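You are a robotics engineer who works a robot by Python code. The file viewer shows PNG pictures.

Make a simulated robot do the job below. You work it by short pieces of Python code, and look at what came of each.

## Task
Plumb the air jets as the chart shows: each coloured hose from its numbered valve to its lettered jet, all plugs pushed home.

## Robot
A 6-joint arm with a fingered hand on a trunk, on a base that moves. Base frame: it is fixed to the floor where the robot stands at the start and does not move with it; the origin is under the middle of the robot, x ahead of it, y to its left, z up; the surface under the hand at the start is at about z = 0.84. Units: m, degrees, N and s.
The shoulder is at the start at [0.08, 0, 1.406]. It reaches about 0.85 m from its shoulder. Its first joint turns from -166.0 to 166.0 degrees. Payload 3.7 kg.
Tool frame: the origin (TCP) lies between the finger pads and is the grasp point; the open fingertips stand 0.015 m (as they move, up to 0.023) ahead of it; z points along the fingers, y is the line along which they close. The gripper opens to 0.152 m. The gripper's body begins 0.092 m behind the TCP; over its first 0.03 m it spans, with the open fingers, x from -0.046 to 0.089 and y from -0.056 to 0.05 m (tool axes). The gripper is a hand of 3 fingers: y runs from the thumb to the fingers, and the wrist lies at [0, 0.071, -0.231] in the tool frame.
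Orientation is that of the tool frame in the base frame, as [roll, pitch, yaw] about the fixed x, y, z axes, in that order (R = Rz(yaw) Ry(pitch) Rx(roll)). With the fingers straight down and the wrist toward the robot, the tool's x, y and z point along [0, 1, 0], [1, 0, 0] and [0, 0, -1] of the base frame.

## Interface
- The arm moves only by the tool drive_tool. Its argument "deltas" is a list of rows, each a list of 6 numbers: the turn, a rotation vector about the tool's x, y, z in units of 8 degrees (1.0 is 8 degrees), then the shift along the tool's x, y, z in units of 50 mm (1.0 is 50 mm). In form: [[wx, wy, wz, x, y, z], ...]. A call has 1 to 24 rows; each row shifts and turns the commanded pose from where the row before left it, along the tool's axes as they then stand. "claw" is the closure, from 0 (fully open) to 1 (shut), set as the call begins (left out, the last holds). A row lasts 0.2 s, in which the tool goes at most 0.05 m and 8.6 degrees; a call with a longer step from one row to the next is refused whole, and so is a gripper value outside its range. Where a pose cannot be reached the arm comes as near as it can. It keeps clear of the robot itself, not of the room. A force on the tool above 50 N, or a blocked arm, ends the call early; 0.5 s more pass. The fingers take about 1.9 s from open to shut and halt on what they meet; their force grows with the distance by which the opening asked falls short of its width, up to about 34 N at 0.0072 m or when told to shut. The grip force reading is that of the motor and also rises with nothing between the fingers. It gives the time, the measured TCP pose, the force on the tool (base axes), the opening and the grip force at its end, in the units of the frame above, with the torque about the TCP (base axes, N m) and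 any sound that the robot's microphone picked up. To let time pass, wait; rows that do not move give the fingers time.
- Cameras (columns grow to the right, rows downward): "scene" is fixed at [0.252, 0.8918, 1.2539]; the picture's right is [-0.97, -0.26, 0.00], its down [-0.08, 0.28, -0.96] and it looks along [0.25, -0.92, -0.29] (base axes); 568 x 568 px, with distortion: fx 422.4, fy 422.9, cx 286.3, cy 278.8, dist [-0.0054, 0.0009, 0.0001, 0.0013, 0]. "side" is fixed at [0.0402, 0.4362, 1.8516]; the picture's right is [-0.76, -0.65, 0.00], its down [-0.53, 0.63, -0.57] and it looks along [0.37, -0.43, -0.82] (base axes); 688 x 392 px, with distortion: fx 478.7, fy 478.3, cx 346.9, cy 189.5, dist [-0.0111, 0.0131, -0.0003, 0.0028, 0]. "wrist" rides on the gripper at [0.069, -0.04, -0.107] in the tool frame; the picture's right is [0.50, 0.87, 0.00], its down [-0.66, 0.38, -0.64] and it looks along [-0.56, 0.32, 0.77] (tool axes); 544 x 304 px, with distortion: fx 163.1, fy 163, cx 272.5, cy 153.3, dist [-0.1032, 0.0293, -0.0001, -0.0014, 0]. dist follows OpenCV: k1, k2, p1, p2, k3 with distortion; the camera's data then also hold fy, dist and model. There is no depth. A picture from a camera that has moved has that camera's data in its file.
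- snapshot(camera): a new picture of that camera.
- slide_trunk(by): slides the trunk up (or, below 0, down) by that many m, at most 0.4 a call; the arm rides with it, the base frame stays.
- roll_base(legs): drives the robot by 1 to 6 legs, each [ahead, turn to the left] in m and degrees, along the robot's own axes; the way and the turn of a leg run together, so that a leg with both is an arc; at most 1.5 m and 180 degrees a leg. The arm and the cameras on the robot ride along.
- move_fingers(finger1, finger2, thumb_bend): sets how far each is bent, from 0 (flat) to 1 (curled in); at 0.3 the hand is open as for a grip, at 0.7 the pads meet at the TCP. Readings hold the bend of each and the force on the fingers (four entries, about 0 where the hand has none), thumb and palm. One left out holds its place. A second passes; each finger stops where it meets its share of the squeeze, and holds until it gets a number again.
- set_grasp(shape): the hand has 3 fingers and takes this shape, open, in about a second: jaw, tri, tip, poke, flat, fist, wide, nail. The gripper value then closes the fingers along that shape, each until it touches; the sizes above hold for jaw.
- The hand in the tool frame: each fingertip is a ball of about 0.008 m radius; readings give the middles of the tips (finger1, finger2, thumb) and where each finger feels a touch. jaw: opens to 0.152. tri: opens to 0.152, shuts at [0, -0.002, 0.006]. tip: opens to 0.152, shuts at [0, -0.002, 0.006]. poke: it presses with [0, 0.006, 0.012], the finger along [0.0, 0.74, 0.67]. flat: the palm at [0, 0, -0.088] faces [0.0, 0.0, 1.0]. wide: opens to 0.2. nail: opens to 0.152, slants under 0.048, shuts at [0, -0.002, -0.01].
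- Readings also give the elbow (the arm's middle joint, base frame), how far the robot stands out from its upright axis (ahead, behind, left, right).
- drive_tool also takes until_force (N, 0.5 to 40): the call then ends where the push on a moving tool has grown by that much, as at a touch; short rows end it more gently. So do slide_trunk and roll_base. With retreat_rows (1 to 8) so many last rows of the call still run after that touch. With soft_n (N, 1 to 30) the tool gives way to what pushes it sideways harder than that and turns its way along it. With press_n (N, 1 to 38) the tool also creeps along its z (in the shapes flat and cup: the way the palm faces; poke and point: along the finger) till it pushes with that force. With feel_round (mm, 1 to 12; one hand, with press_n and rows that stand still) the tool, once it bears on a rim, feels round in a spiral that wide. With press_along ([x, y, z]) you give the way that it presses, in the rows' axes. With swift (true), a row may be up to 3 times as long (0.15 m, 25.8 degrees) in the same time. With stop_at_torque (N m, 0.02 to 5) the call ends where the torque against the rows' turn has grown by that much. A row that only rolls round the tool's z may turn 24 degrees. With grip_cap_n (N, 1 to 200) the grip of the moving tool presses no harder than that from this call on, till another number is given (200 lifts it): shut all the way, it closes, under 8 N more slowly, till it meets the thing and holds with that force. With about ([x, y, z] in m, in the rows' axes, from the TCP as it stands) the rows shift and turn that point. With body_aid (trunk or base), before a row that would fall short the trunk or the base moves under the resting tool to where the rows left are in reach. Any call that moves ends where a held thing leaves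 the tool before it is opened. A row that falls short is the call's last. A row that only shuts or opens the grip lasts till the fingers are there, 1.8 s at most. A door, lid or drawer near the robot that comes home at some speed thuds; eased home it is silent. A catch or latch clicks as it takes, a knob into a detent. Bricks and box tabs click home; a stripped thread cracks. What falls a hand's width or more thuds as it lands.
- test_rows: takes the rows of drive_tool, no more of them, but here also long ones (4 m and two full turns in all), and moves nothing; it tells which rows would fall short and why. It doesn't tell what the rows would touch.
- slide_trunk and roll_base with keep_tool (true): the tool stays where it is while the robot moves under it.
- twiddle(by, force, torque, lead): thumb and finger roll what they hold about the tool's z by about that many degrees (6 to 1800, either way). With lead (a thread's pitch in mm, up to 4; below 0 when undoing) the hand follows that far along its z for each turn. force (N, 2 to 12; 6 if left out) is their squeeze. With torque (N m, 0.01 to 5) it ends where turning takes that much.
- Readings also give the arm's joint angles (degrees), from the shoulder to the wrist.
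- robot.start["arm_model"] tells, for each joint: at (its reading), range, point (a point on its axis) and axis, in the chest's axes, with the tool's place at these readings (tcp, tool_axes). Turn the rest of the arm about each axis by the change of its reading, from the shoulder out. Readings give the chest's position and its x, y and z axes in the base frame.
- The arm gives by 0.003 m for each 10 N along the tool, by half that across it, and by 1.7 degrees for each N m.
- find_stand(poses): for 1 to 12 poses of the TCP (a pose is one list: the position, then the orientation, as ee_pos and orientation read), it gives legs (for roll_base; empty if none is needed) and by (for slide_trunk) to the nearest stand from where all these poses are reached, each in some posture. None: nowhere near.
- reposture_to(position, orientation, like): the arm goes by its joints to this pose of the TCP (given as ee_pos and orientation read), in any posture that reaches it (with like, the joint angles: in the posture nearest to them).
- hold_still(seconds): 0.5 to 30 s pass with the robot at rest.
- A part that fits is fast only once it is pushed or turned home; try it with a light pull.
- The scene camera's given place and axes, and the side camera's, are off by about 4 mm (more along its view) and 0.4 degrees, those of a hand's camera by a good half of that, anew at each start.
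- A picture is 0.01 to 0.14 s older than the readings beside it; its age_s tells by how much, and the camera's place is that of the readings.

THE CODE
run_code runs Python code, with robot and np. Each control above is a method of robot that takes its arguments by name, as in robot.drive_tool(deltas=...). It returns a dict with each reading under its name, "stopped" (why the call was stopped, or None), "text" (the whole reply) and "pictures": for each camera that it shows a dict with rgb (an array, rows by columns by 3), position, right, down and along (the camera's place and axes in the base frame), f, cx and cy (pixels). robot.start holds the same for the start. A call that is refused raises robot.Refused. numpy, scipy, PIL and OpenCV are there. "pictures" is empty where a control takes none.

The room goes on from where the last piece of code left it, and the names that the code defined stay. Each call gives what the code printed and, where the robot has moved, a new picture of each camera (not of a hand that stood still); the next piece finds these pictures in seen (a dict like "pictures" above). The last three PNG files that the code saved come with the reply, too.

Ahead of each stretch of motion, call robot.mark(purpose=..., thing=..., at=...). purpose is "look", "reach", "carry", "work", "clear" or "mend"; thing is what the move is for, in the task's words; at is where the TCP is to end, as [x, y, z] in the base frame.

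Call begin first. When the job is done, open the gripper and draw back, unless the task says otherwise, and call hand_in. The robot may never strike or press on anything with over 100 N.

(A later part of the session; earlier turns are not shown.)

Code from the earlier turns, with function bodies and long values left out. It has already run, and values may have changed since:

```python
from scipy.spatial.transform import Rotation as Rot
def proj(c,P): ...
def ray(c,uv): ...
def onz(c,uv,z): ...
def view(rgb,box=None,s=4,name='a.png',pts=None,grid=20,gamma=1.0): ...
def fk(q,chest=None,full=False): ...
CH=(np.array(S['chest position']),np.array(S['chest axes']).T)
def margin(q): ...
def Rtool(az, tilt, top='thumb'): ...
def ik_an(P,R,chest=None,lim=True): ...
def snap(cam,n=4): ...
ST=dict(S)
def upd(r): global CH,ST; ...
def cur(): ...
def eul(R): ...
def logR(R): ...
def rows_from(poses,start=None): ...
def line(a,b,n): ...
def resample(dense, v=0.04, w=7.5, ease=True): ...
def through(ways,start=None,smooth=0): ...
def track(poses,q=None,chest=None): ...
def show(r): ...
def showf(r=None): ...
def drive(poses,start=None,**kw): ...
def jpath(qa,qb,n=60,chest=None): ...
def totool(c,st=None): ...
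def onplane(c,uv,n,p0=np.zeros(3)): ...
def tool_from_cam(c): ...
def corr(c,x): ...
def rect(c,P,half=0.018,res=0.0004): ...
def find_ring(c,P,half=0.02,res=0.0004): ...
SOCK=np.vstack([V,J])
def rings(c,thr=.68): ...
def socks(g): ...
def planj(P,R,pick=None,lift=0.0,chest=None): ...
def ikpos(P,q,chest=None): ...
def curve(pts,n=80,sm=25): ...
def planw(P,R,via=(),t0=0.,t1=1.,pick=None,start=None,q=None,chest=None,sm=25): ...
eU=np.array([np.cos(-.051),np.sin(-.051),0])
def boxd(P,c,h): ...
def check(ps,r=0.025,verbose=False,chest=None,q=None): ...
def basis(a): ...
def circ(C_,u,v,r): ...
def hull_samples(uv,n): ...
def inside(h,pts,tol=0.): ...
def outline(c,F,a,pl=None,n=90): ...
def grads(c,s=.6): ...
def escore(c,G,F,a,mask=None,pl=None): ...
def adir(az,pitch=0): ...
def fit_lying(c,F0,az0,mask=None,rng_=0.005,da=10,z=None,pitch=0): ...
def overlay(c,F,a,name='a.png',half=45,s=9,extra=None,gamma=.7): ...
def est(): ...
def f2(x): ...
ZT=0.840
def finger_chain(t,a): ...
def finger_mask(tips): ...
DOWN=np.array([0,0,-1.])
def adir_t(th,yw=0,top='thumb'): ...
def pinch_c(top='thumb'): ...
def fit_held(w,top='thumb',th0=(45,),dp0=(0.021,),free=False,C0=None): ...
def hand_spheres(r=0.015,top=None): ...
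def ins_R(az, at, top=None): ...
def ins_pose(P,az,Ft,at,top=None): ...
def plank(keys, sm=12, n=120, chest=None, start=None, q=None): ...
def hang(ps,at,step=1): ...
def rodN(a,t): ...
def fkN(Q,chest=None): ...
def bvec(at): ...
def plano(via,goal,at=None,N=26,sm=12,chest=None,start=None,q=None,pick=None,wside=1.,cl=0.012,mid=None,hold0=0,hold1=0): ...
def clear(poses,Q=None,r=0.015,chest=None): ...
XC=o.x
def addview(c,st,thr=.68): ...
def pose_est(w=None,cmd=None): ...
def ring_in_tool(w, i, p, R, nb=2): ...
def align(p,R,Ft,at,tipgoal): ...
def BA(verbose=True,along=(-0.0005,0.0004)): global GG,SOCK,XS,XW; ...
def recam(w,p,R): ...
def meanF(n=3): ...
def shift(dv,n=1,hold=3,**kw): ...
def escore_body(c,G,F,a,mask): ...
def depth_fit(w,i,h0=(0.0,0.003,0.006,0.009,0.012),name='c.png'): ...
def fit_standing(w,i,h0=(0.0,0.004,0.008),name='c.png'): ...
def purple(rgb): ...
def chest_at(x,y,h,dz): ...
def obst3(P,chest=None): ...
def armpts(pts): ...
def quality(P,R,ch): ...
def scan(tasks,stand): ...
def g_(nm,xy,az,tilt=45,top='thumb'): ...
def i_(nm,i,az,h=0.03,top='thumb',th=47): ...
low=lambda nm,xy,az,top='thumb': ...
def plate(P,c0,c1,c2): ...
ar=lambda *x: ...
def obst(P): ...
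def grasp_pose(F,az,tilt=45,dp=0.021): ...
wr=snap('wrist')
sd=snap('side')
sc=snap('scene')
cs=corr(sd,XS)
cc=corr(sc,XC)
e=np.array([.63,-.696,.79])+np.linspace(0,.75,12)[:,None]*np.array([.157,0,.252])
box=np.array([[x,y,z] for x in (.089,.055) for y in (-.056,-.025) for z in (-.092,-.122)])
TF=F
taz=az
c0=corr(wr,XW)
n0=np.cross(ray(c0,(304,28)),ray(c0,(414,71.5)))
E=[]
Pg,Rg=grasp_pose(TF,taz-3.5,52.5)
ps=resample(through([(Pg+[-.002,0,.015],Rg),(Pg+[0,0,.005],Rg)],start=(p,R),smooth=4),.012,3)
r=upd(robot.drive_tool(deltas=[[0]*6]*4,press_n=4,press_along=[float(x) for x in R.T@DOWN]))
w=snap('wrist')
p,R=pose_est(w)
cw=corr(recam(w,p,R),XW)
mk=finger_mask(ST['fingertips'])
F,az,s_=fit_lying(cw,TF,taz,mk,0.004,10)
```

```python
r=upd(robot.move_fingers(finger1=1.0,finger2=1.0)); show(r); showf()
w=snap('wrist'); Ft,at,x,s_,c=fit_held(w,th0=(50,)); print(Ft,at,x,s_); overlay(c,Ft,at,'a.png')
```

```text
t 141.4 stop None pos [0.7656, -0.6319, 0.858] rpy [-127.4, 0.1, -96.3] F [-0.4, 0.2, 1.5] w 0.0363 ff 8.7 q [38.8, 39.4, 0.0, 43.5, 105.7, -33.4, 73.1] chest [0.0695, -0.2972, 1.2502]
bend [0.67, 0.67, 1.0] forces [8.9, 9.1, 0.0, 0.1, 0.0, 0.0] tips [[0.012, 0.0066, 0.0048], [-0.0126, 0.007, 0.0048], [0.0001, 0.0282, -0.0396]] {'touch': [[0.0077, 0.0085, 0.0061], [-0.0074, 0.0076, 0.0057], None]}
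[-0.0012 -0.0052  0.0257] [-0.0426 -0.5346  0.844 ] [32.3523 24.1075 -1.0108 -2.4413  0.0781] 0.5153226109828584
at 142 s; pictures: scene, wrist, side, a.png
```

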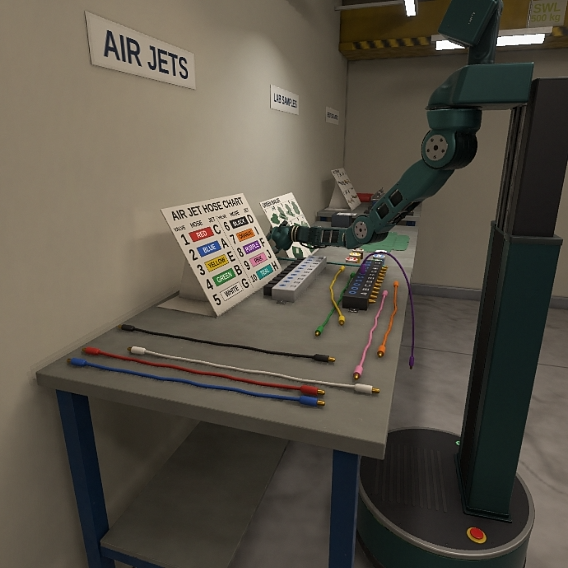

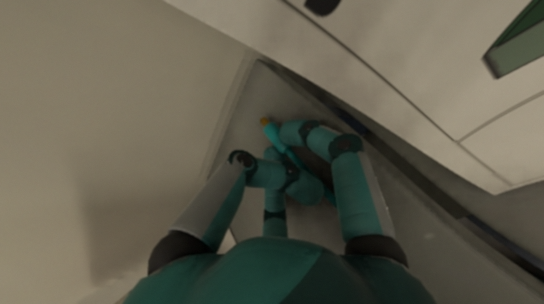

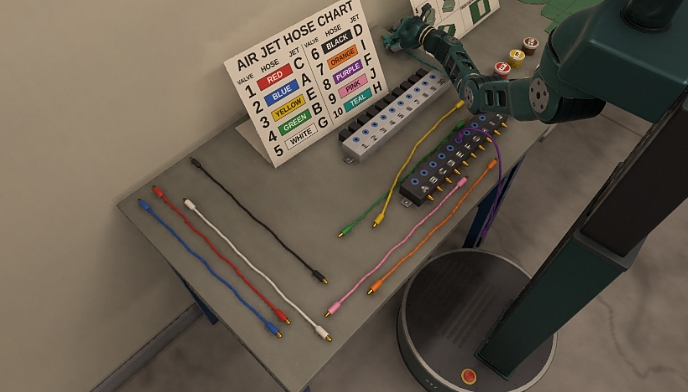

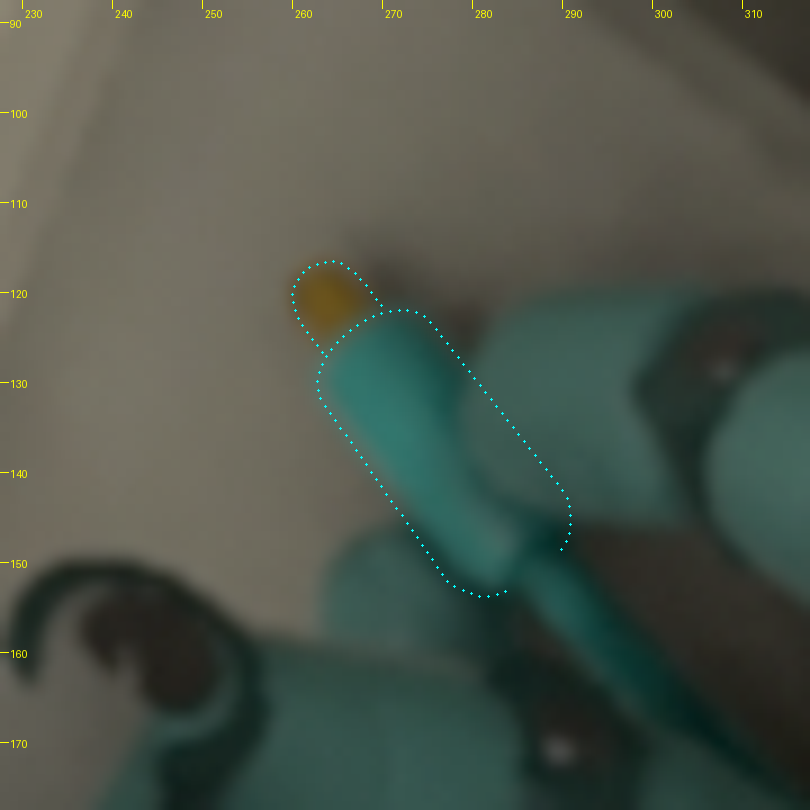

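```python
LAM=.08; LH=.44
def hose_free(p,R,at,n=24):
    # hanging hose from a held plug (elastica under its own tail)
    a=-(R@at); P0=p+R@np.array([0,.007,.006])+a*.008; th0=np.arccos(np.clip(a@DOWN,-1,1)); h=a-DOWN*(a@DOWN)
    u=np.array([0,-1.,0]); b=u-at*(u@at); b/=np.linalg.norm(b)
    if th0>np.radians(150): h=h+.5*np.array([1,1,0])*(R@-b)
    h=h/(np.linalg.norm(h)+1e-9); s=np.linspace(0,LH+.044,n); th=4*np.arctan(np.tan(th0/4)*np.exp(-s/LAM))
    return P0+np.outer(2*LAM*(np.sin(th0/2)-np.sin(th/2)),h)+np.outer(s-2*LAM*(np.cos(th/2)-np.cos(th0/2)),DOWN)
def segd(P,a,b):
    t=np.clip((P-a)@(b-a)/((b-a)@(b-a)),0,1); return np.linalg.norm(P-a-np.outer(t,b-a),axis=1)
def hose_arm(p,R,q,at,chest=None):
    H=hose_free(p,R,at); pts=fk(q,chest,True)[2]; return min((segd(H,pts[1],pts[2])-.06).min(),(segd(H,pts[2],pts[4])-.05).min())
at=adir_t(37.5)
ch=chest_at(CH[0][0],CH[0][1],.7,.065)
for z in (1.1,1.17,1.24):
  for x in (.6,.45,.35,.3):
    out=[]
    for ph in (0,-30,-60,-90):
        P=np.array([x,-.61,z]); R=Rtool(0,52.5+ph); s=[q for q in ik_an(P,R,ch) if q[4]<0]
        H=hose_free(P,R,at)
        out.append('%d: m%2d arm%.2f tail(%.2f,%.2f)'%(ph,margin(s[0]),hose_arm(P,R,s[0],at,ch),H[-1,0],H[-1,2]) if s else '%d: --'%ph)
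    print(z,x,' | '.join(out))
```

```text
1.1 0.6 0: m57 arm0.15 tail(0.48,0.65) | -30: m33 arm0.16 tail(0.45,0.69) | -60: m25 arm0.15 tail(0.43,0.74) | -90: --
1.1 0.45 0: m38 arm0.15 tail(0.33,0.65) | -30: m25 arm0.15 tail(0.30,0.69) | -60: m 6 arm0.12 tail(0.28,0.74) | -90: --
1.1 0.35 0: m21 arm0.15 tail(0.23,0.65) | -30: m13 arm0.14 tail(0.20,0.69) | -60: -- | -90: --
1.1 0.3 0: m13 arm0.14 tail(0.18,0.65) | -30: m 6 arm0.13 tail(0.15,0.69) | -60: -- | -90: --
1.17 0.6 0: m46 arm0.15 tail(0.48,0.72) | -30: m24 arm0.15 tail(0.45,0.76) | -60: m15 arm0.13 tail(0.43,0.81) | -90: --
1.17 0.45 0: m31 arm0.15 tail(0.33,0.72) | -30: m16 arm0.13 tail(0.30,0.76) | -60: -- | -90: --
1.17 0.35 0: m22 arm0.14 tail(0.23,0.72) | -30: m 6 arm0.11 tail(0.20,0.76) | -60: -- | -90: --
1.17 0.3 0: m15 arm0.13 tail(0.18,0.72) | -30: m 2 arm0.10 tail(0.15,0.76) | -60: -- | -90: --
1.24 0.6 0: m34 arm0.15 tail(0.48,0.79) | -30: m17 arm0.13 tail(0.45,0.83) | -60: m 7 arm0.11 tail(0.43,0.88) | -90: --
1.24 0.45 0: m23 arm0.14 tail(0.33,0.79) | -30: m 9 arm0.09 tail(0.30,0.83) | -60: -- | -90: --
1.24 0.35 0: m21 arm0.13 tail(0.23,0.79) | -30: m 1 arm0.07 tail(0.20,0.83) | -60: -- | -90: --
1.24 0.3 0: m18 arm0.12 tail(0.18,0.79) | -30: -- | -60: -- | -90: --
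at 142 s; pictures: none, as the robot has not moved
```

```python
robot.mark(purpose='carry',thing='teal hose plug to jet H',at=[float(x) for x in SOCK[17]+[0,0,.04]])
p,R=cur()
ps=resample(through([(p+[-.004,.004,.02],R),(p+[-.03,.025,.06],Rtool(-4,50))],smooth=4),.025,4); check(ps,.013)
drive(ps)
r=upd(robot.slide_trunk(by=1.4757-CH[0][2])); show(r); showf()
w=snap('wrist'); Ft,at,x,s_,c=fit_held(w,th0=(30,40,50)); print(Ft,at,x,s_); overlay(c,Ft,at,'a.png')
```

```text
rows 4 joint margin 47.1 max step 16.0 q3min 49.0 {'table': (0.0104, 0, 1), 'valve': (0.0339, 0, 15), 'jet': (0.0398, 2, 17), 'chart2': (0.0231, 0, 13), 'plugs': (0.0144, 3, 16)}
t 142.7 stop None pos [0.7362, -0.6044, 0.9184] rpy [-130.1, -0.1, -93.8] F [-0.4, 0.1, -0.6] w 0.0368 ff 7.9 q [39.2, 31.3, 0.0, 74.4, 68.4, -37.9, 116.3] chest [0.0698, -0.2972, 1.2502]
t 146.1 stop None pos [0.7368, -0.6061, 1.1448] rpy [-130.1, 0.0, -93.8] F [-1.1, -0.7, 0.0] w 0.0368 ff 7.3 q [39.2, 31.4, 0.0, 74.3, 68.6, -37.9, 116.3] chest [0.0701, -0.2974, 1.4749]
bend [0.67, 0.67, 1.0] forces [7.8, 7.3, 0.0, 0.1, 0.0, 0.1] tips [[0.012, 0.0066, 0.0048], [-0.0134, 0.0067, 0.0055], [0.0001, 0.0282, -0.0396]] {'touch': [[0.0064, 0.0078, 0.0059], [-0.007, 0.0079, 0.0068], None]}
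[-0.0018 -0.0063  0.026 ] [-0.05   -0.579   0.8138] [35.4306 24.4704 -1.5361 -2.8647  0.1375] 0.5490023967077792
at 147 s; pictures: scene, wrist, side, a.png
```

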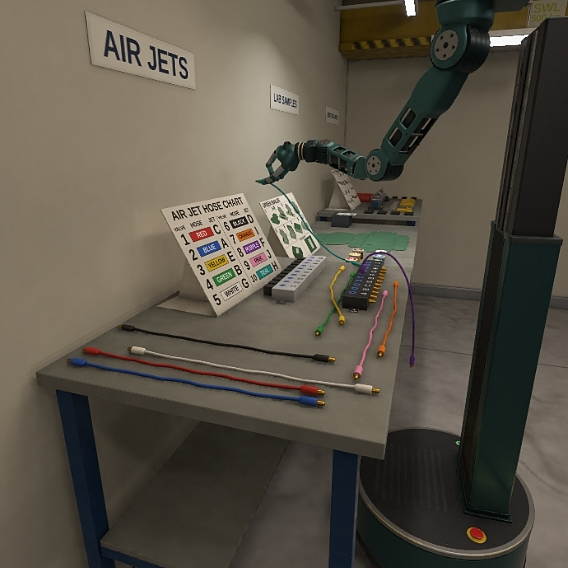

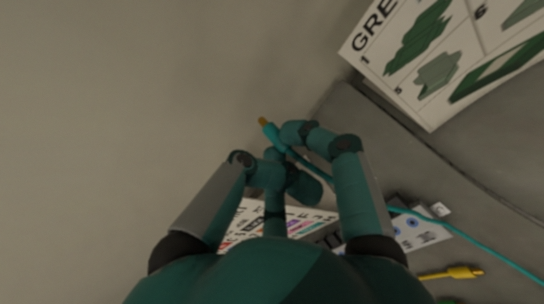

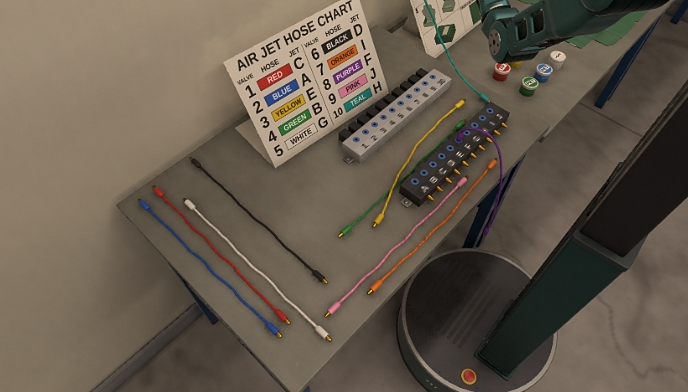

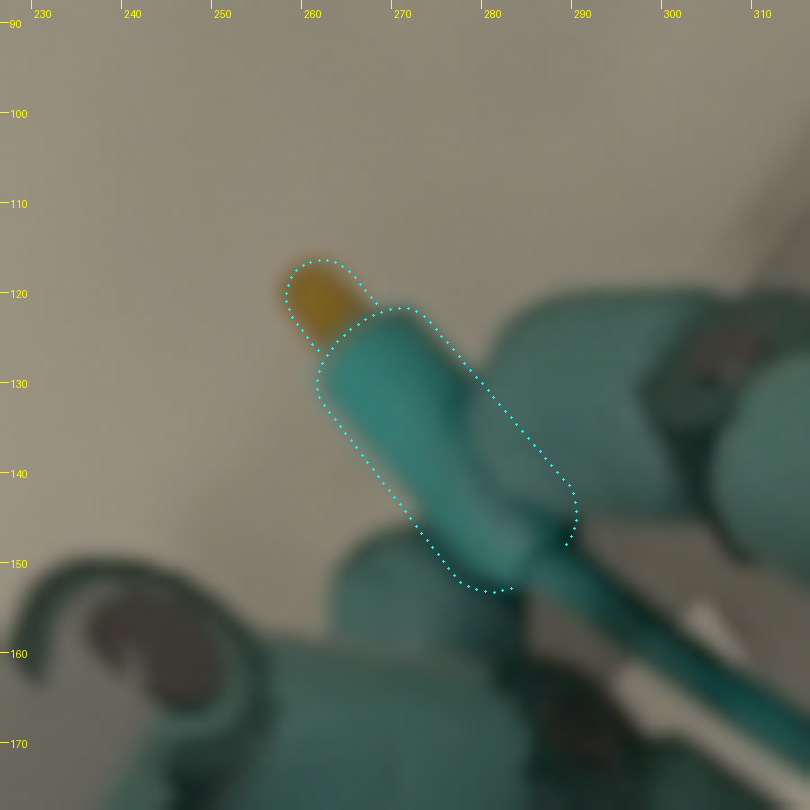

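```python
at=adir_t(38)
Rp=lambda az,ph:Rtool(az,52+ph)
ways=[(ar(.62,-.612,1.255),Rp(-2,-18)),(ar(.45,-.612,1.275),Rp(0,-15)),(ar(.29,-.60,1.26),Rp(3,-8)),(ar(.27,-.585,1.15),Rp(5,-12))]
ps=resample(through(ways,smooth=30),.04,6); check(ps,.013,True)
print([ (np.round(hose_free(p,R,at)[-1],2).tolist(),round(hose_arm(p,R,q,at),2)) for (p,R),q in zip(ps,track(ps))])
```

```text
[[   0.7224   -0.6068    1.1584   40.       31.       80.       62.      -42.      125.    ]
 [   0.6936   -0.6083    1.1856   43.       31.       90.       52.      -52.      137.    ]
 [   0.6648   -0.6097    1.2128   45.       32.       97.       47.      -63.      145.    ]
 [   0.6354   -0.6112    1.2394   47.       35.      103.       45.      -73.      151.    ]
 [   0.6001   -0.6119    1.2564   50.       35.      109.       46.      -81.      154.    ]
 [   0.5608   -0.612     1.262    55.       33.      115.       51.      -85.      155.    ]
 [   0.5214   -0.612     1.2666   61.       31.      121.       56.      -89.      156.    ]
 [   0.4821   -0.612     1.2711   67.       29.      125.       63.      -92.      157.    ]
 [   0.4425   -0.6111    1.2733   73.       28.      128.       70.      -95.      157.    ]
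 [   0.4031   -0.6085    1.2706   81.       25.      130.       78.      -96.      155.    ]
 [   0.3637   -0.6055    1.2669   89.       23.      130.       86.      -98.      154.    ]
 [   0.3244   -0.6025    1.2629   97.       22.      129.       94.     -101.      151.    ]
 [   0.2908   -0.5983    1.2458  103.       20.      127.      100.     -104.      147.    ]
 [   0.2806   -0.5929    1.208   104.       15.      124.       98.     -107.      140.    ]
 [   0.2735   -0.5876    1.1693  105.       11.      121.       96.     -110.      132.    ]
 [   0.27     -0.585     1.15    105.       10.      119.       95.     -112.      128.    ]]
rows 16 joint margin 3.3 max step 12.0 q3min 80.0 {'column': (0.058, 13, 16)}
[([0.6, -0.6, 0.72], np.float64(0.15)), ([0.56, -0.6, 0.75], np.float64(0.16)), ([0.53, -0.6, 0.78], np.float64(0.16)), ([0.5, -0.61, 0.81], np.float64(0.15)), ([0.46, -0.61, 0.83], np.float64(0.14)), ([0.42, -0.61, 0.84], np.float64(0.14)), ([0.38, -0.61, 0.84], np.float64(0.13)), ([0.35, -0.61, 0.84], np.float64(0.12)), ([0.31, -0.61, 0.84], np.float64(0.11)), ([0.27, -0.61, 0.84], np.float64(0.11)), ([0.23, -0.61, 0.83], np.float64(0.1)), ([0.19, -0.61, 0.83], np.float64(0.1)), ([0.16, -0.61, 0.81], np.float64(0.1)), ([0.15, -0.6, 0.77], np.float64(0.11)), ([0.14, -0.6, 0.74], np.float64(0.11)), ([0.14, -0.6, 0.72], np.float64(0.12))]
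at 147 s; pictures: none, as the robot has not moved
```

```python
ways=[(ar(.62,-.612,1.26),Rp(-2,-18)),(ar(.45,-.612,1.28),Rp(-2,-15)),(ar(.29,-.61,1.27),Rp(-6,-8)),(ar(.275,-.595,1.15),Rp(-8,-14))]
ps=resample(through(ways,smooth=30),.033,6); check(ps,.013)
drive(ps); showf()
w=snap('wrist'); Ft,at,x,s_,c=fit_held(w,th0=(30,40,50)); print(Ft,at,x,s_); overlay(c,Ft,at,'a.png')
```

```text
rows 20 joint margin 12.1 max step 10.5 q3min 79.0 {'column': (0.0584, 16, 16)}
t 151.3 stop None pos [0.2751, -0.5919, 1.1473] rpy [-142.0, -0.1, -98.2] F [0.1, -0.2, 0.4] w 0.0365 ff 7.6 q [105.4, 3.8, 0.0, 128.2, 85.3, -102.8, 130.6] chest [0.07, -0.2972, 1.4749]
bend [0.68, 0.67, 1.0] forces [7.2, 6.9, 0.0, 0.1, 0.0, 0.0] tips [[0.012, 0.0066, 0.0048], [-0.0116, 0.007, 0.0061], [0.0001, 0.0282, -0.0396]] {'touch': [[0.0058, 0.0083, 0.0062], [-0.0072, 0.008, 0.0075], None]}
[-0.0014 -0.0093  0.0229] [-0.0612 -0.7055  0.706 ] [44.9796 23.7753 -0.8916 -3.5101 -0.097 ] 0.5744169661076062
at 152 s; pictures: scene, wrist, side, a.png
```

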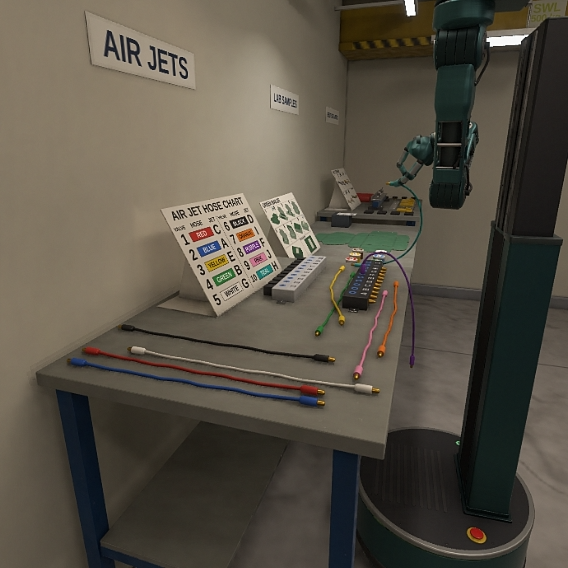

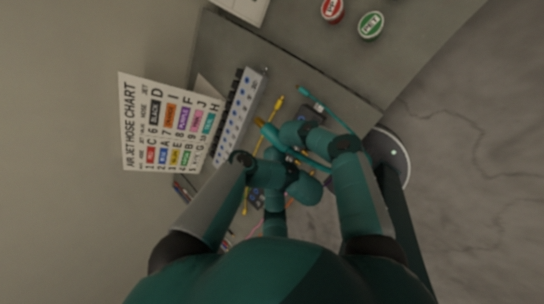

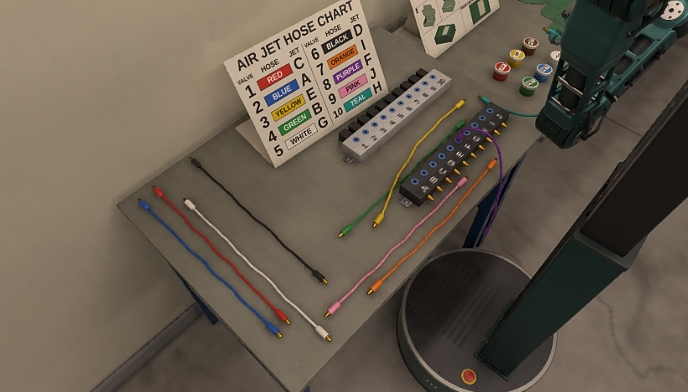

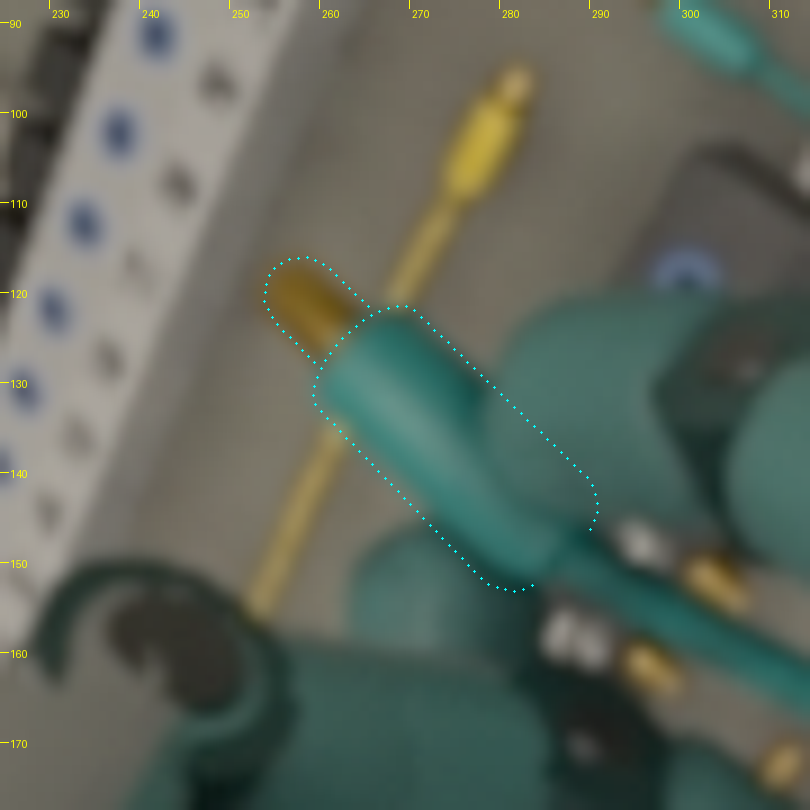

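```python
Rq=lambda az,tl:Rtool(az,tl)
ways=[(ar(.25,-.605,1.26),Rq(-10,42)),(ar(.225,-.61,1.345),Rq(-14,44))]
ps=resample(through(ways,smooth=10),.025,6); check(ps,.013,True)
print([ (np.round(hose_free(p,R,at)[-1],2).tolist(),round(float(hose_arm(p,R,q,at)),2)) for (p,R),q in zip(ps,track(ps))])
robot.mark(purpose='mend',thing='teal hose tail off the table',at=[.225,-.61,1.345])
drive(ps); showf()
sc=snap('scene'); view(sc['rgb'],(330,90,490,380),4,'a.png')
```

```text
[[   0.2726   -0.5932    1.1583  106.        5.      129.       86.     -103.      133.    ]
 [   0.2677   -0.5958    1.1804  107.        8.      131.       89.     -103.      138.    ]
 [   0.2628   -0.5983    1.2025  108.       11.      132.       91.     -103.      142.    ]
 [   0.2579   -0.6009    1.2246  109.       14.      133.       93.     -103.      147.    ]
 [   0.2529   -0.6034    1.2467  111.       17.      134.       95.     -102.      151.    ]
 [   0.2474   -0.6054    1.2686  112.       21.      135.       97.     -102.      156.    ]
 [   0.241    -0.6068    1.2905  113.       24.      136.       98.     -101.      160.    ]
 [   0.2346   -0.6081    1.3123  115.       28.      137.      100.     -100.      165.    ]
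 [   0.2282   -0.6094    1.3341  116.       31.      137.      101.      -98.      169.    ]
 [   0.225    -0.61      1.345   117.       33.      138.      101.      -98.      171.    ]]
rows 10 joint margin 1.0 max step 4.7 q3min 129.0 {'column': (0.0326, 7, 16)}
[([0.14, -0.58, 0.72], 0.13), ([0.14, -0.58, 0.74], 0.13), ([0.14, -0.59, 0.76], 0.12), ([0.13, -0.59, 0.78], 0.11), ([0.13, -0.59, 0.8], 0.1), ([0.12, -0.59, 0.83], 0.1), ([0.12, -0.59, 0.85], 0.09), ([0.11, -0.59, 0.87], 0.07), ([0.11, -0.59, 0.89], 0.06), ([0.1, -0.59, 0.9], 0.06)]
t 153.9 stop stopped in row 10: the held thing left the tool; the commanded pose is now the measured one pos [0.2352, -0.6063, 1.3181] rpy [-136.8, 0.0, -102.8] F [0.4, 0.0, 0.2] w 0.0358 ff 0.0 q [114.8, 28.7, 0.0, 137.9, 99.5, -99.3, 166.6] chest [0.0699, -0.2962, 1.4763]
bend [0.71, 0.71, 1.0] forces [0.0, 0.0, 0.0, 0.1, 0.0, 0.0] tips [[0.0058, 0.0046, 0.0035], [-0.0062, 0.0037, 0.003], [0.0003, 0.0287, -0.041]] {'heard': 'thud, thud'}
at 154 s; pictures: scene, wrist, side, a.png
```

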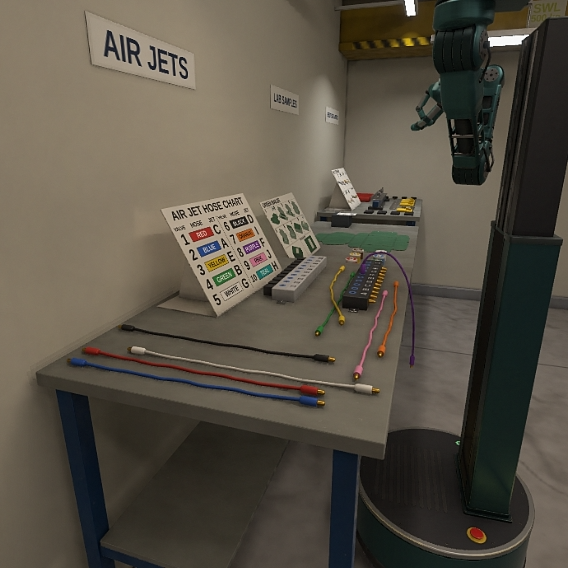

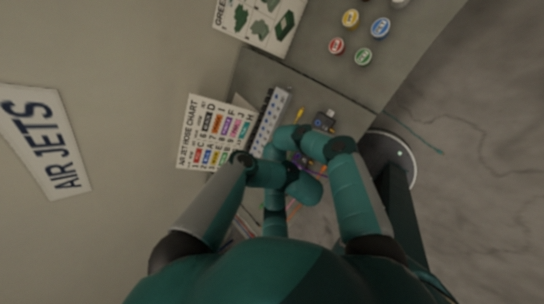

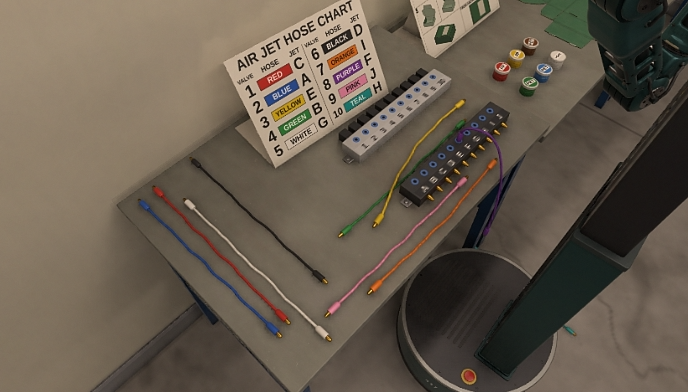

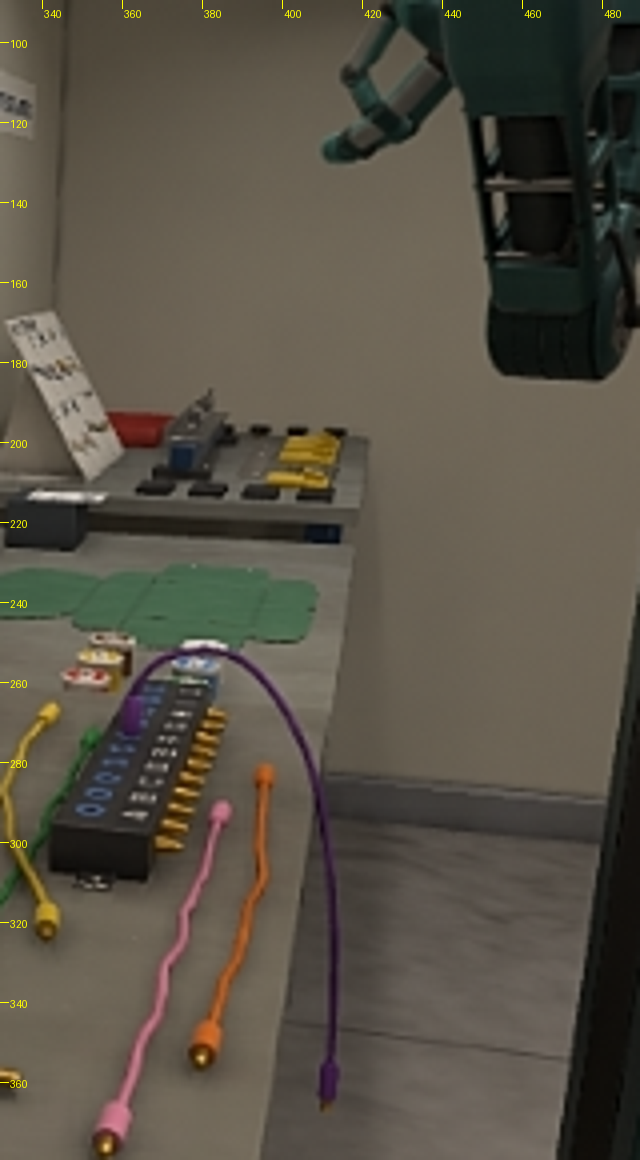

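```python
w=snap('wrist',6); sd=snap('side',6); sc=snap('scene',6); p,R=pose_est(w); cw=corr(recam(w,p,R),XW); cs=corr(sd,XS); cc=corr(sc,XC)
view(w['rgb'],(350,70,470,200),8,'a.png',grid=10,gamma=.7); view(sd['rgb'],(440,150,688,392),4,'b.png',gamma=.7); view(sc['rgb'],(340,330,568,568),4,'c.png',gamma=.7)
print(onz(cw,(443,153),.007),onz(cw,(385,108),.007),onz(cs,(572,331),.007))
for z in (.02,.1,.2,.3,.4):
  for tl in (0,45):
    o=Rot.from_matrix(Rtool(-90,tl)).as_euler('xyz',degrees=True)
    try: print(z,tl,robot.find_stand(poses=[[0.05,-0.9,z]+[float(v) for v in o]])['text'])
    except Exception as e: print(z,tl,e)
```

```text
[-0.2395 -0.5898  0.007 ] [ 0.2189 -0.6791  0.007 ] [-0.2308 -0.597   0.007 ]
0.02 0 legs: [[0.0, 45.0], [-0.2121, 0.0], [0.0, -60.0]]
by: -0.8
0.02 45 legs: None
by: None
0.1 0 legs: [[0.0, 56.3], [-0.2704, 0.0], [0.0, -56.3]]
by: -0.8
0.1 45 legs: [[0.0, 33.7], [-0.2704, 0.0], [0.0, -18.7]]
by: -0.8
0.2 0 legs: [[0.0, 56.3], [-0.2704, 0.0], [0.0, -56.3]]
by: -0.7
0.2 45 legs: [[0.0, 45.0], [-0.1061, 0.0], [0.0, -45.0]]
by: -0.8
0.3 0 legs: [[0.0, 56.3], [-0.2704, 0.0], [0.0, -56.3]]
by: -0.6
0.3 45 legs: []
by: -0.8
0.4 0 legs: [[0.0, 56.3], [-0.2704, 0.0], [0.0, -56.3]]
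by: -0.5
0.4 45 legs: []
by: -0.7
at 154 s; pictures: scene, wrist, side, a.png, b.png, c.png
```

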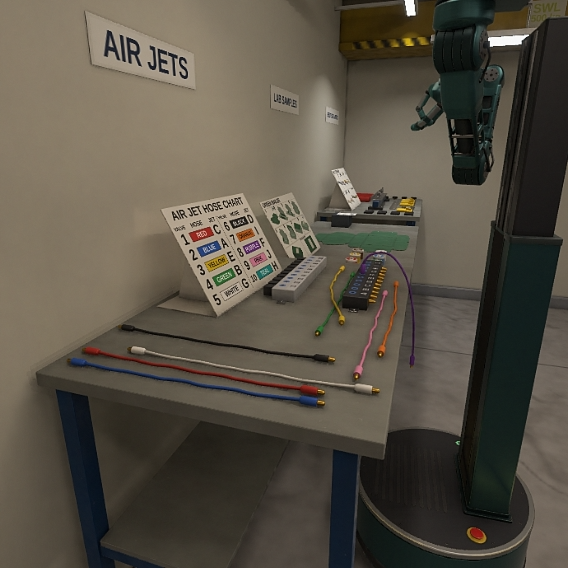

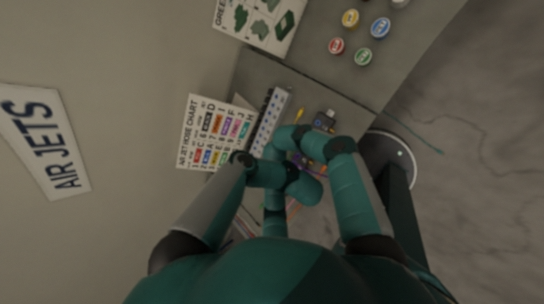

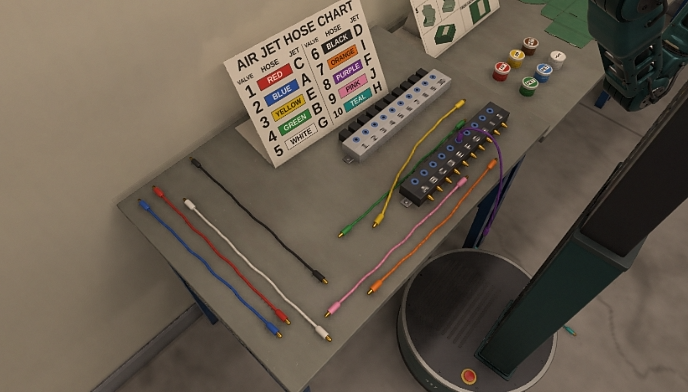

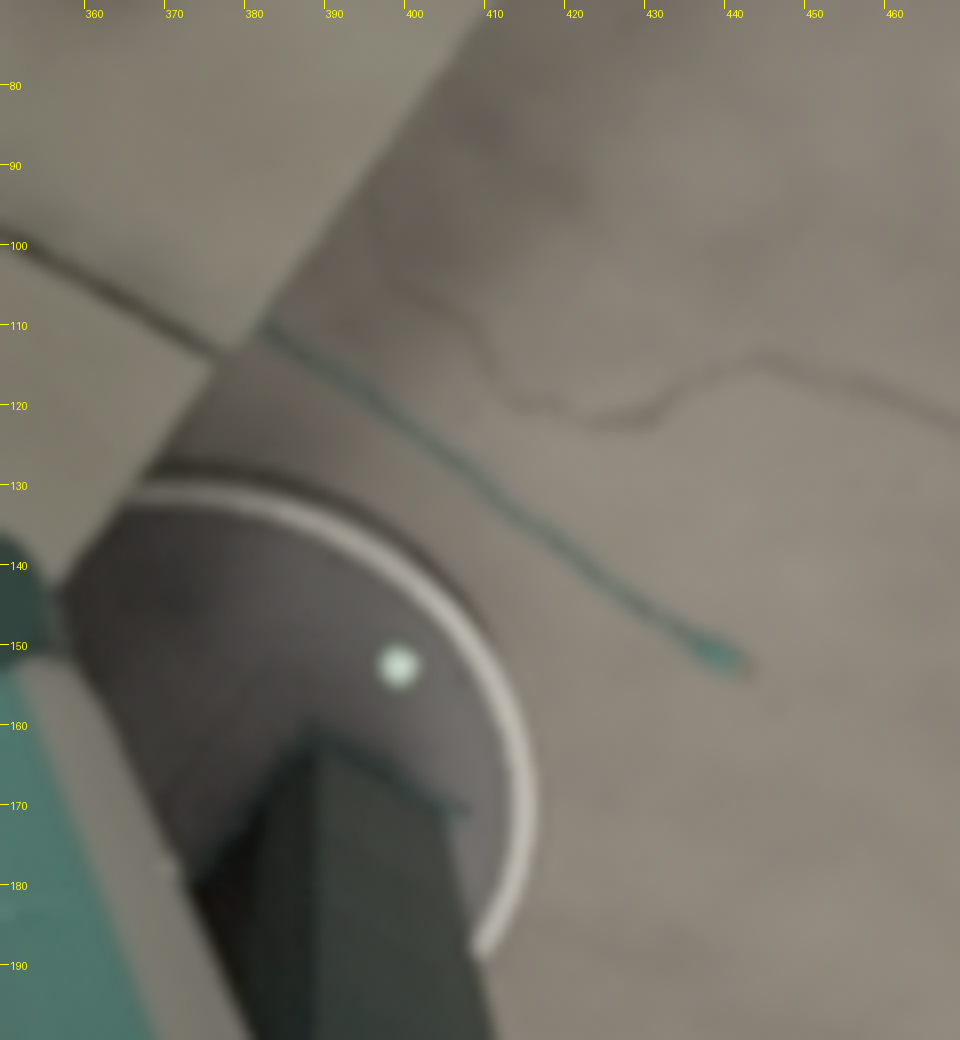

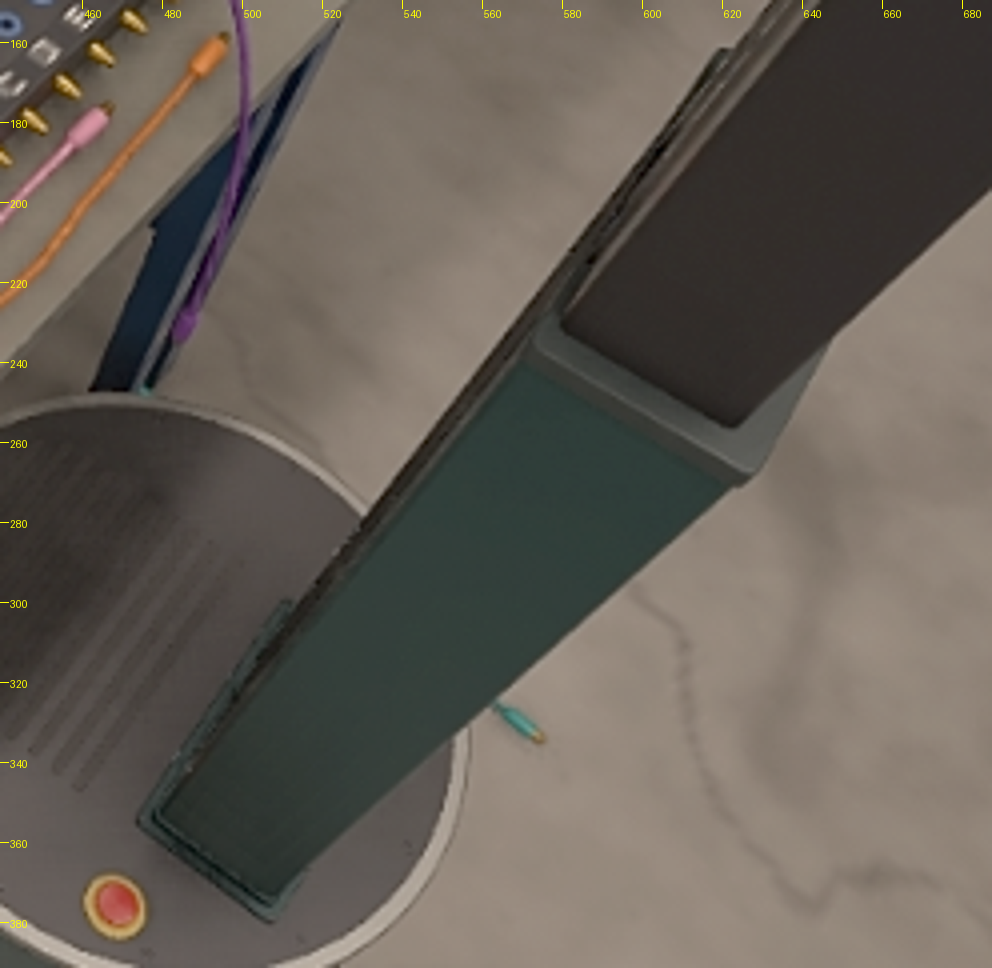

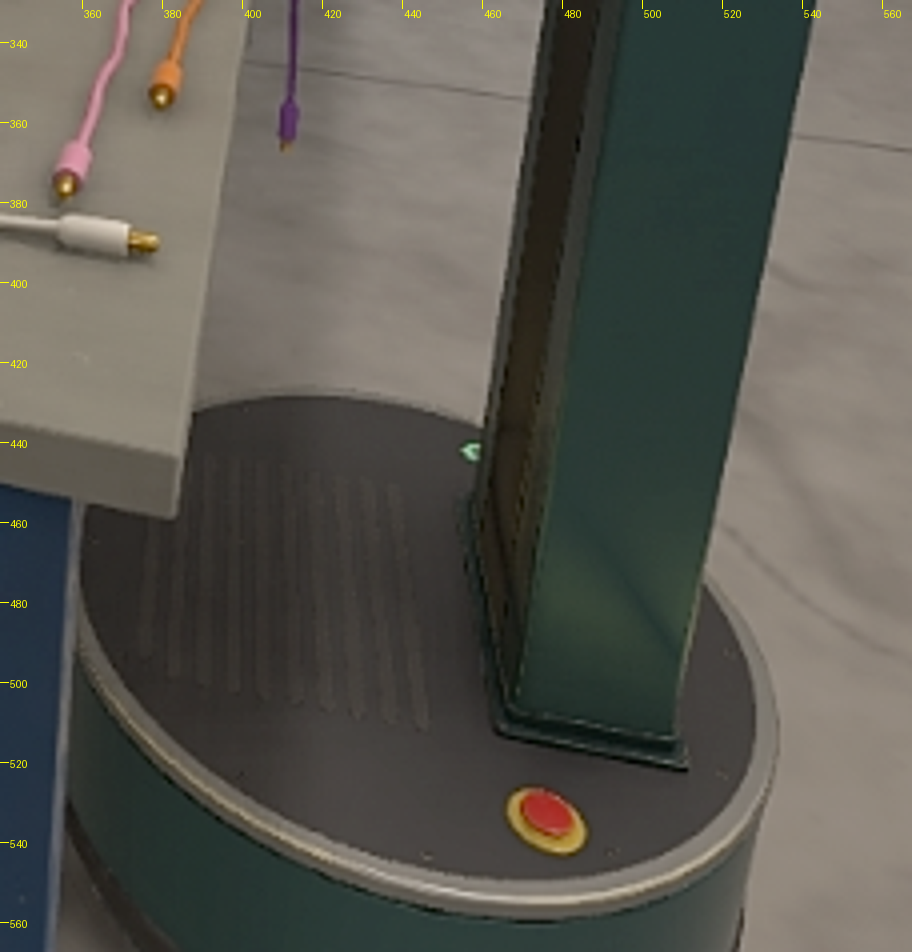

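```python
print({k:v for k,v in ST.items() if k not in('pictures','text')})
print([k for k in robot.start.keys()]); print(robot.start.get('text','')[:1500])
bx,by=CH[0][:2]
for rad in (.35,.4,.45,.5,.55,.6,.65):
  out=[]
  for az,tl in ((0,0),(90,0),(30,20),(30,30),(30,40),(90,30),(90,40)):
    o=Rot.from_matrix(Rtool(az,tl)).as_euler('xyz',degrees=True)
    r=robot.find_stand(poses=[[bx+rad,by,0.02]+[float(v) for v in o]]); out.append('(%d,%d) %s %s'%(az,tl,'-' if r['legs'] is None else ('ok' if not r['legs'] else 'mv'),r['by']))
  print(rad,out)
```

```text
{'stopped': 'stopped in row 10: the held thing left the tool; the commanded pose is now the measured one', 'time_s': 153.9, 'ee_pos': [0.2352, -0.6063, 1.3181], 'orientation': [-136.8, 0.0, -102.8], 'force': [0.4, 0.0, 0.2], 'wrist_torque': [0.02, 0.01, -0.01], 'grip_width': 0.0358, 'finger_force': 0.0, 'shape': 'fingers', 'bend': [0.71, 0.71, 1.0], 'finger forces': [0.0, 0.0, 0.0, 0.1, 0.0, 0.0], 'fingertips': [[0.0058, 0.0046, 0.0035], [-0.0062, 0.0037, 0.003], [0.0003, 0.0287, -0.041]], 'joint angles': [114.8, 28.7, 0.0, 137.9, 99.5, -99.3, 166.6], 'elbow': [0.0705, -0.4755, 1.1904], "joints allow a turn about the tool's z of": [0.0, -40.0], 'trunk travel left (down, up)': [-0.835, 0.005], 'robot x, y, heading': [0.0683, -0.298, 0.7], 'stands out': [0.268, 0.268, 0.304, 0.393], 'chest position': [0.0699, -0.2962, 1.4763], 'chest axes': [[1.0, 0.0085, -0.0007], [-0.0085, 1.0, -0.0002], [0.0007, 0.0002, 1.0]], 'heard': 'thud, thud', 'stopped in row 10': 'the held thing left the tool; the commanded pose is now the measured one'}
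['stopped', 'text', 'time_s', 'ee_pos', 'orientation', 'force', 'wrist_torque', 'grip_width', 'finger_force', 'shape', 'bend', 'finger forces', 'fingertips', 'joint angles', 'elbow', 'trunk travel left (down, up)', 'robot x, y, heading', 'stands out', 'chest position', 'chest axes', 'pictures', 'arm_model']
time_s: 0.0
ee_pos: [0.4762, -0.3636, 1.0547]
orientation: [-180.0, 0.0, 90.0]
force: [0.0, -0.3, -0.2]
wrist_torque: [-0.01, 0.01, 0.02]
grip_width: 0.1519
finger_force: 0.1
shape: jaw
bend: [0.3, 0.3, 0.3]
finger forces: [0.0, 0.0, 0.0, 0.0, 0.1, 0.1]
fingertips: [[0.0732, 0.042, 0.0062], [-0.0729, 0.0424, 0.0057], [-0.0001, -0.0845, 0.0063]]
joint angles: [37.9, 77.5, 0.0, 2.3, -25.1, -111.3, -40.5]
elbow: [0.3512, -0.2078, 1.3682]
trunk travel left (down, up): [-0.767, 0.073]
robot x, y, heading: [0.0006, -0.0011, -0.0]
stands out: [0.609, 0.268, 0.304, 0.449]
chest position: [0.0008, 0.0003, 1.4057]
chest axes: [[1.0, 0.0, 0.0], [0.0, 1.0, 0.0001], [0.0, -0.0001, 1.0]]
0.35 ['(0,0) mv -0.8', '(90,0) mv -0.8', '(30,20) - None', '(30,30) - None', '(30,40) - None', '(90,30) - None', '(90,40) - None']
0.4 ['(0,0) mv -0.8', '(90,0) - None', '(30,20) - None', '(30,30) - None', '(30,40) - None', '(90,30) - None', '(90,40) - None']
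0.45 ['(0,0) mv -0.8', '(90,0) ok -0.8', '(30,20) - None', '(30,30) - None', '(30,40) - None', '(90,30) - None', '(90,40) - None']
0.5 ['(0,0) - None', '(90,0) - None', '(30,20) - None', '(30,30) - None', '(30,40) - None', '(90,30) - None', '(90,40) - None']
0.55 ['(0,0) - None', '(90,0) - None', '(30,20) - None', '(30,30) - None', '(30,40) - None', '(90,30) - None', '(90,40) - None']
0.6 ['(0,0) - None', '(90,0) - None', '(30,20) - None', '(30,30) - None', '(30,40) - None', '(90,30) - None', '(90,40) - None']
0.65 ['(0,0) - None', '(90,0) - None', '(30,20) - None', '(30,30) - None', '(30,40) - None', '(90,30) - None', '(90,40) - None']
at 154 s; pictures: scene, wrist, side
```

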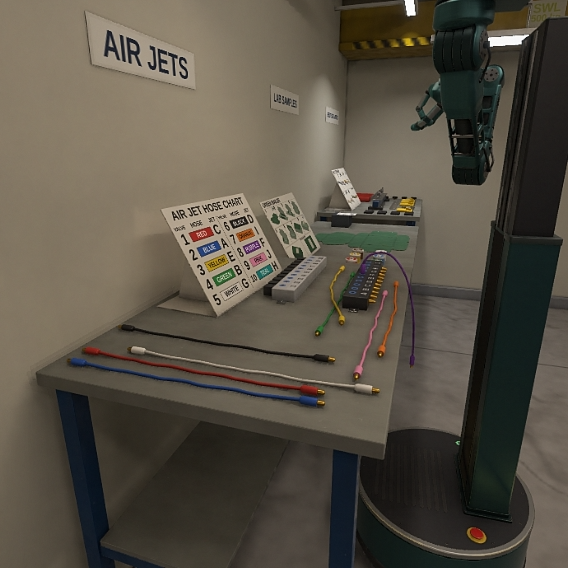

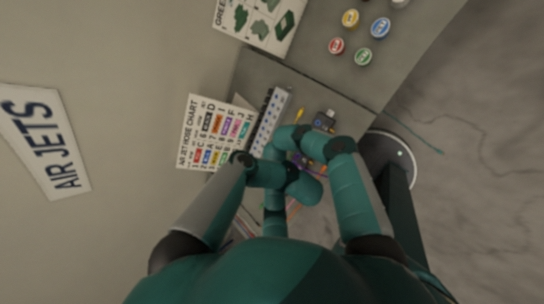

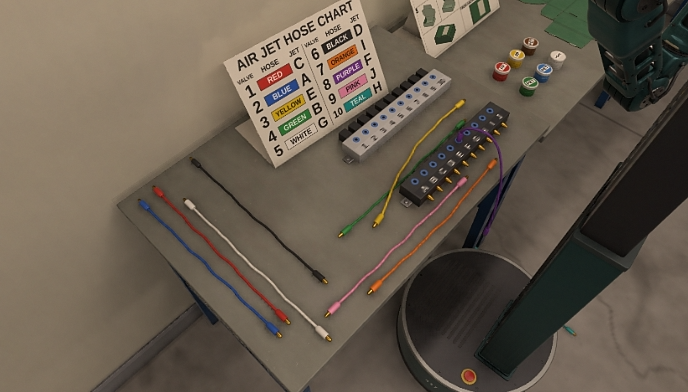

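```python
from scipy.linalg import solve
NS=20; LS=0.022; NN=NS+5   # nodes: tip,mid,rear | hose ... | rear,mid,tip
def sdf_world(P):
    vc=(SOCK[0]+SOCK[9])/2; jc=(SOCK[10]+SOCK[19])/2
    return np.min([boxd(P,ar(.554,-.158,ZT-.02),ar(.331,.495,.02)),boxd(P,ar(.52,-1.2,.775),ar(.34,.53,.02)),
      boxd(P,vc-eU*.0055-[0,0,.02],ar(.042,.195,.02)),boxd(P,jc-eU*.0155-[0,0,.02],ar(.032,.195,.02)),boxd(P,jc-eU*.057-[0,0,.018],ar(.01,.172,.006)),
      -(P-ar(.915,.1,0))@eU,plate(P,ar(.681,-.025,.842),ar(.622,-.445,.842),ar(.827,-.046,1.105)),P[:,2]],0)
class Rod:
    def __init__(s,X,lg=.12,mp=.15,mu=.8,L=.44):
        s.X=np.array(X,float); s.mu=mu; l=L/NS; s.l=np.r_[LS,LS,[l]*NS,LS,LS]; s.EI=lg**3
        s.w=np.r_[0,mp*.75,mp*.25+l/2,[l]*(NS-1),mp*.25+l/2,mp*.75,0]; s.r=np.r_[.004,.007,.007,[.003]*(NS-1),.007,.007,.004]
        D=np.zeros((NN-2,NN))
        for i in range(NN-2): D[i,i]=1/s.l[i]; D[i,i+2]=1/s.l[i+1]; D[i,i+1]=-D[i,i]-D[i,i+2]
        k=np.full(NN-2,s.EI/l); k[[0,-1]]*=100; k[[1,-2]]*=2; s.k=k; s.D=D; s.B=np.kron(D.T@(k[:,None]*D),np.eye(3)); s.N=np.zeros(NN); s.ks=3000.; s.kc=300.; s.sdf=sdf_world
    def step(s,A=None,Bc=None,it=40,visc=.02):
        # A, Bc: (front face, pin direction) of the clamped first / last plug
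        X=s.X.copy(); X0=s.X.copy(); fix=np.zeros(NN,bool)
        for c,idx in ((A,[0,1,2]),(Bc,[-1,-2,-3])):
            if c is not None:
                T=np.array([c[0]+c[1]*(.015-LS*j) for j in range(3)]); X[idx]=T; fix[idx]=True
        fr=np.repeat(~fix,3); I3=np.eye(3); ii=np.arange(NN-1); aa=np.arange(NN)
        for k in range(it):
            g=(s.B@X.ravel()).reshape(-1,3); H=s.B.copy().reshape(NN,3,NN,3); g[:,2]+=s.w
            e=X[1:]-X[:-1]; n=np.linalg.norm(e,axis=1); t=e/n[:,None]; T=s.ks*(n-s.l); f=T[:,None]*t; g[1:]+=f; g[:-1]-=f
            tt=t[:,:,None]*t[:,None,:]; K=s.ks*tt+(np.maximum(T,0)/n)[:,None,None]*(I3-tt)
            H[ii,:,ii,:]+=K; H[ii+1,:,ii+1,:]+=K; H[ii,:,ii+1,:]-=K; H[ii+1,:,ii,:]-=K
            dd=s.sdf(np.vstack([X]+[X+1e-5*I3[j] for j in range(3)])).reshape(4,NN); nr=((dd[1:]-dd[0])/1e-5).T; pen=np.maximum(0,s.r-dd[0]); N=s.kc*pen
            s.N=.7*s.N+.3*np.minimum(N,1.); g-=N[:,None]*nr; nn=nr[:,:,None]*nr[:,None,:]
            dx=X-X0; dt=dx-nr*(dx*nr).sum(1)[:,None]; kf=s.mu*s.N/np.maximum(np.linalg.norm(dt,axis=1),2e-4); g+=kf[:,None]*dt+visc*dx
            H[aa,:,aa,:]+=(s.kc*(pen>0))[:,None,None]*nn+kf[:,None,None]*(I3-nn)+(visc+.05)*I3
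            d=-np.linalg.solve(H.reshape(3*NN,-1)[np.ix_(fr,fr)],g.ravel()[fr]); m=np.abs(d).max(); d*=min(1,.003/max(m,1e-9)); X[~fix]+=d.reshape(-1,3)
            if m<2e-5 and k>4: break
        s.X=X; return s
    def kap(s,end=0):
        X=s.X if end==0 else s.X[::-1]; a=X[2]-X[1]; b=X[3]-X[2]; return np.cross(a,b)/np.linalg.norm(a)/np.linalg.norm(b)/(s.l[2]/2)
def rod_from(Fa,aa,pts):
    P=np.vstack([Fa+aa*.015,Fa-aa*.029,pts]); c=np.r_[0,np.cumsum(np.linalg.norm(np.diff(P,axis=0),axis=1))]; u=np.linspace(0,c[-1],NN)
    return np.stack([np.interp(u,c,P[:,j]) for j in range(3)],1)
m=purple(sc['rgb']); print(m.shape,m.dtype,m.max())
view(sc['rgb'],(350,240,430,380),8,'a.png',grid=10)
```

```text
(568, 568) bool True
at 154 s; pictures: a.png
```

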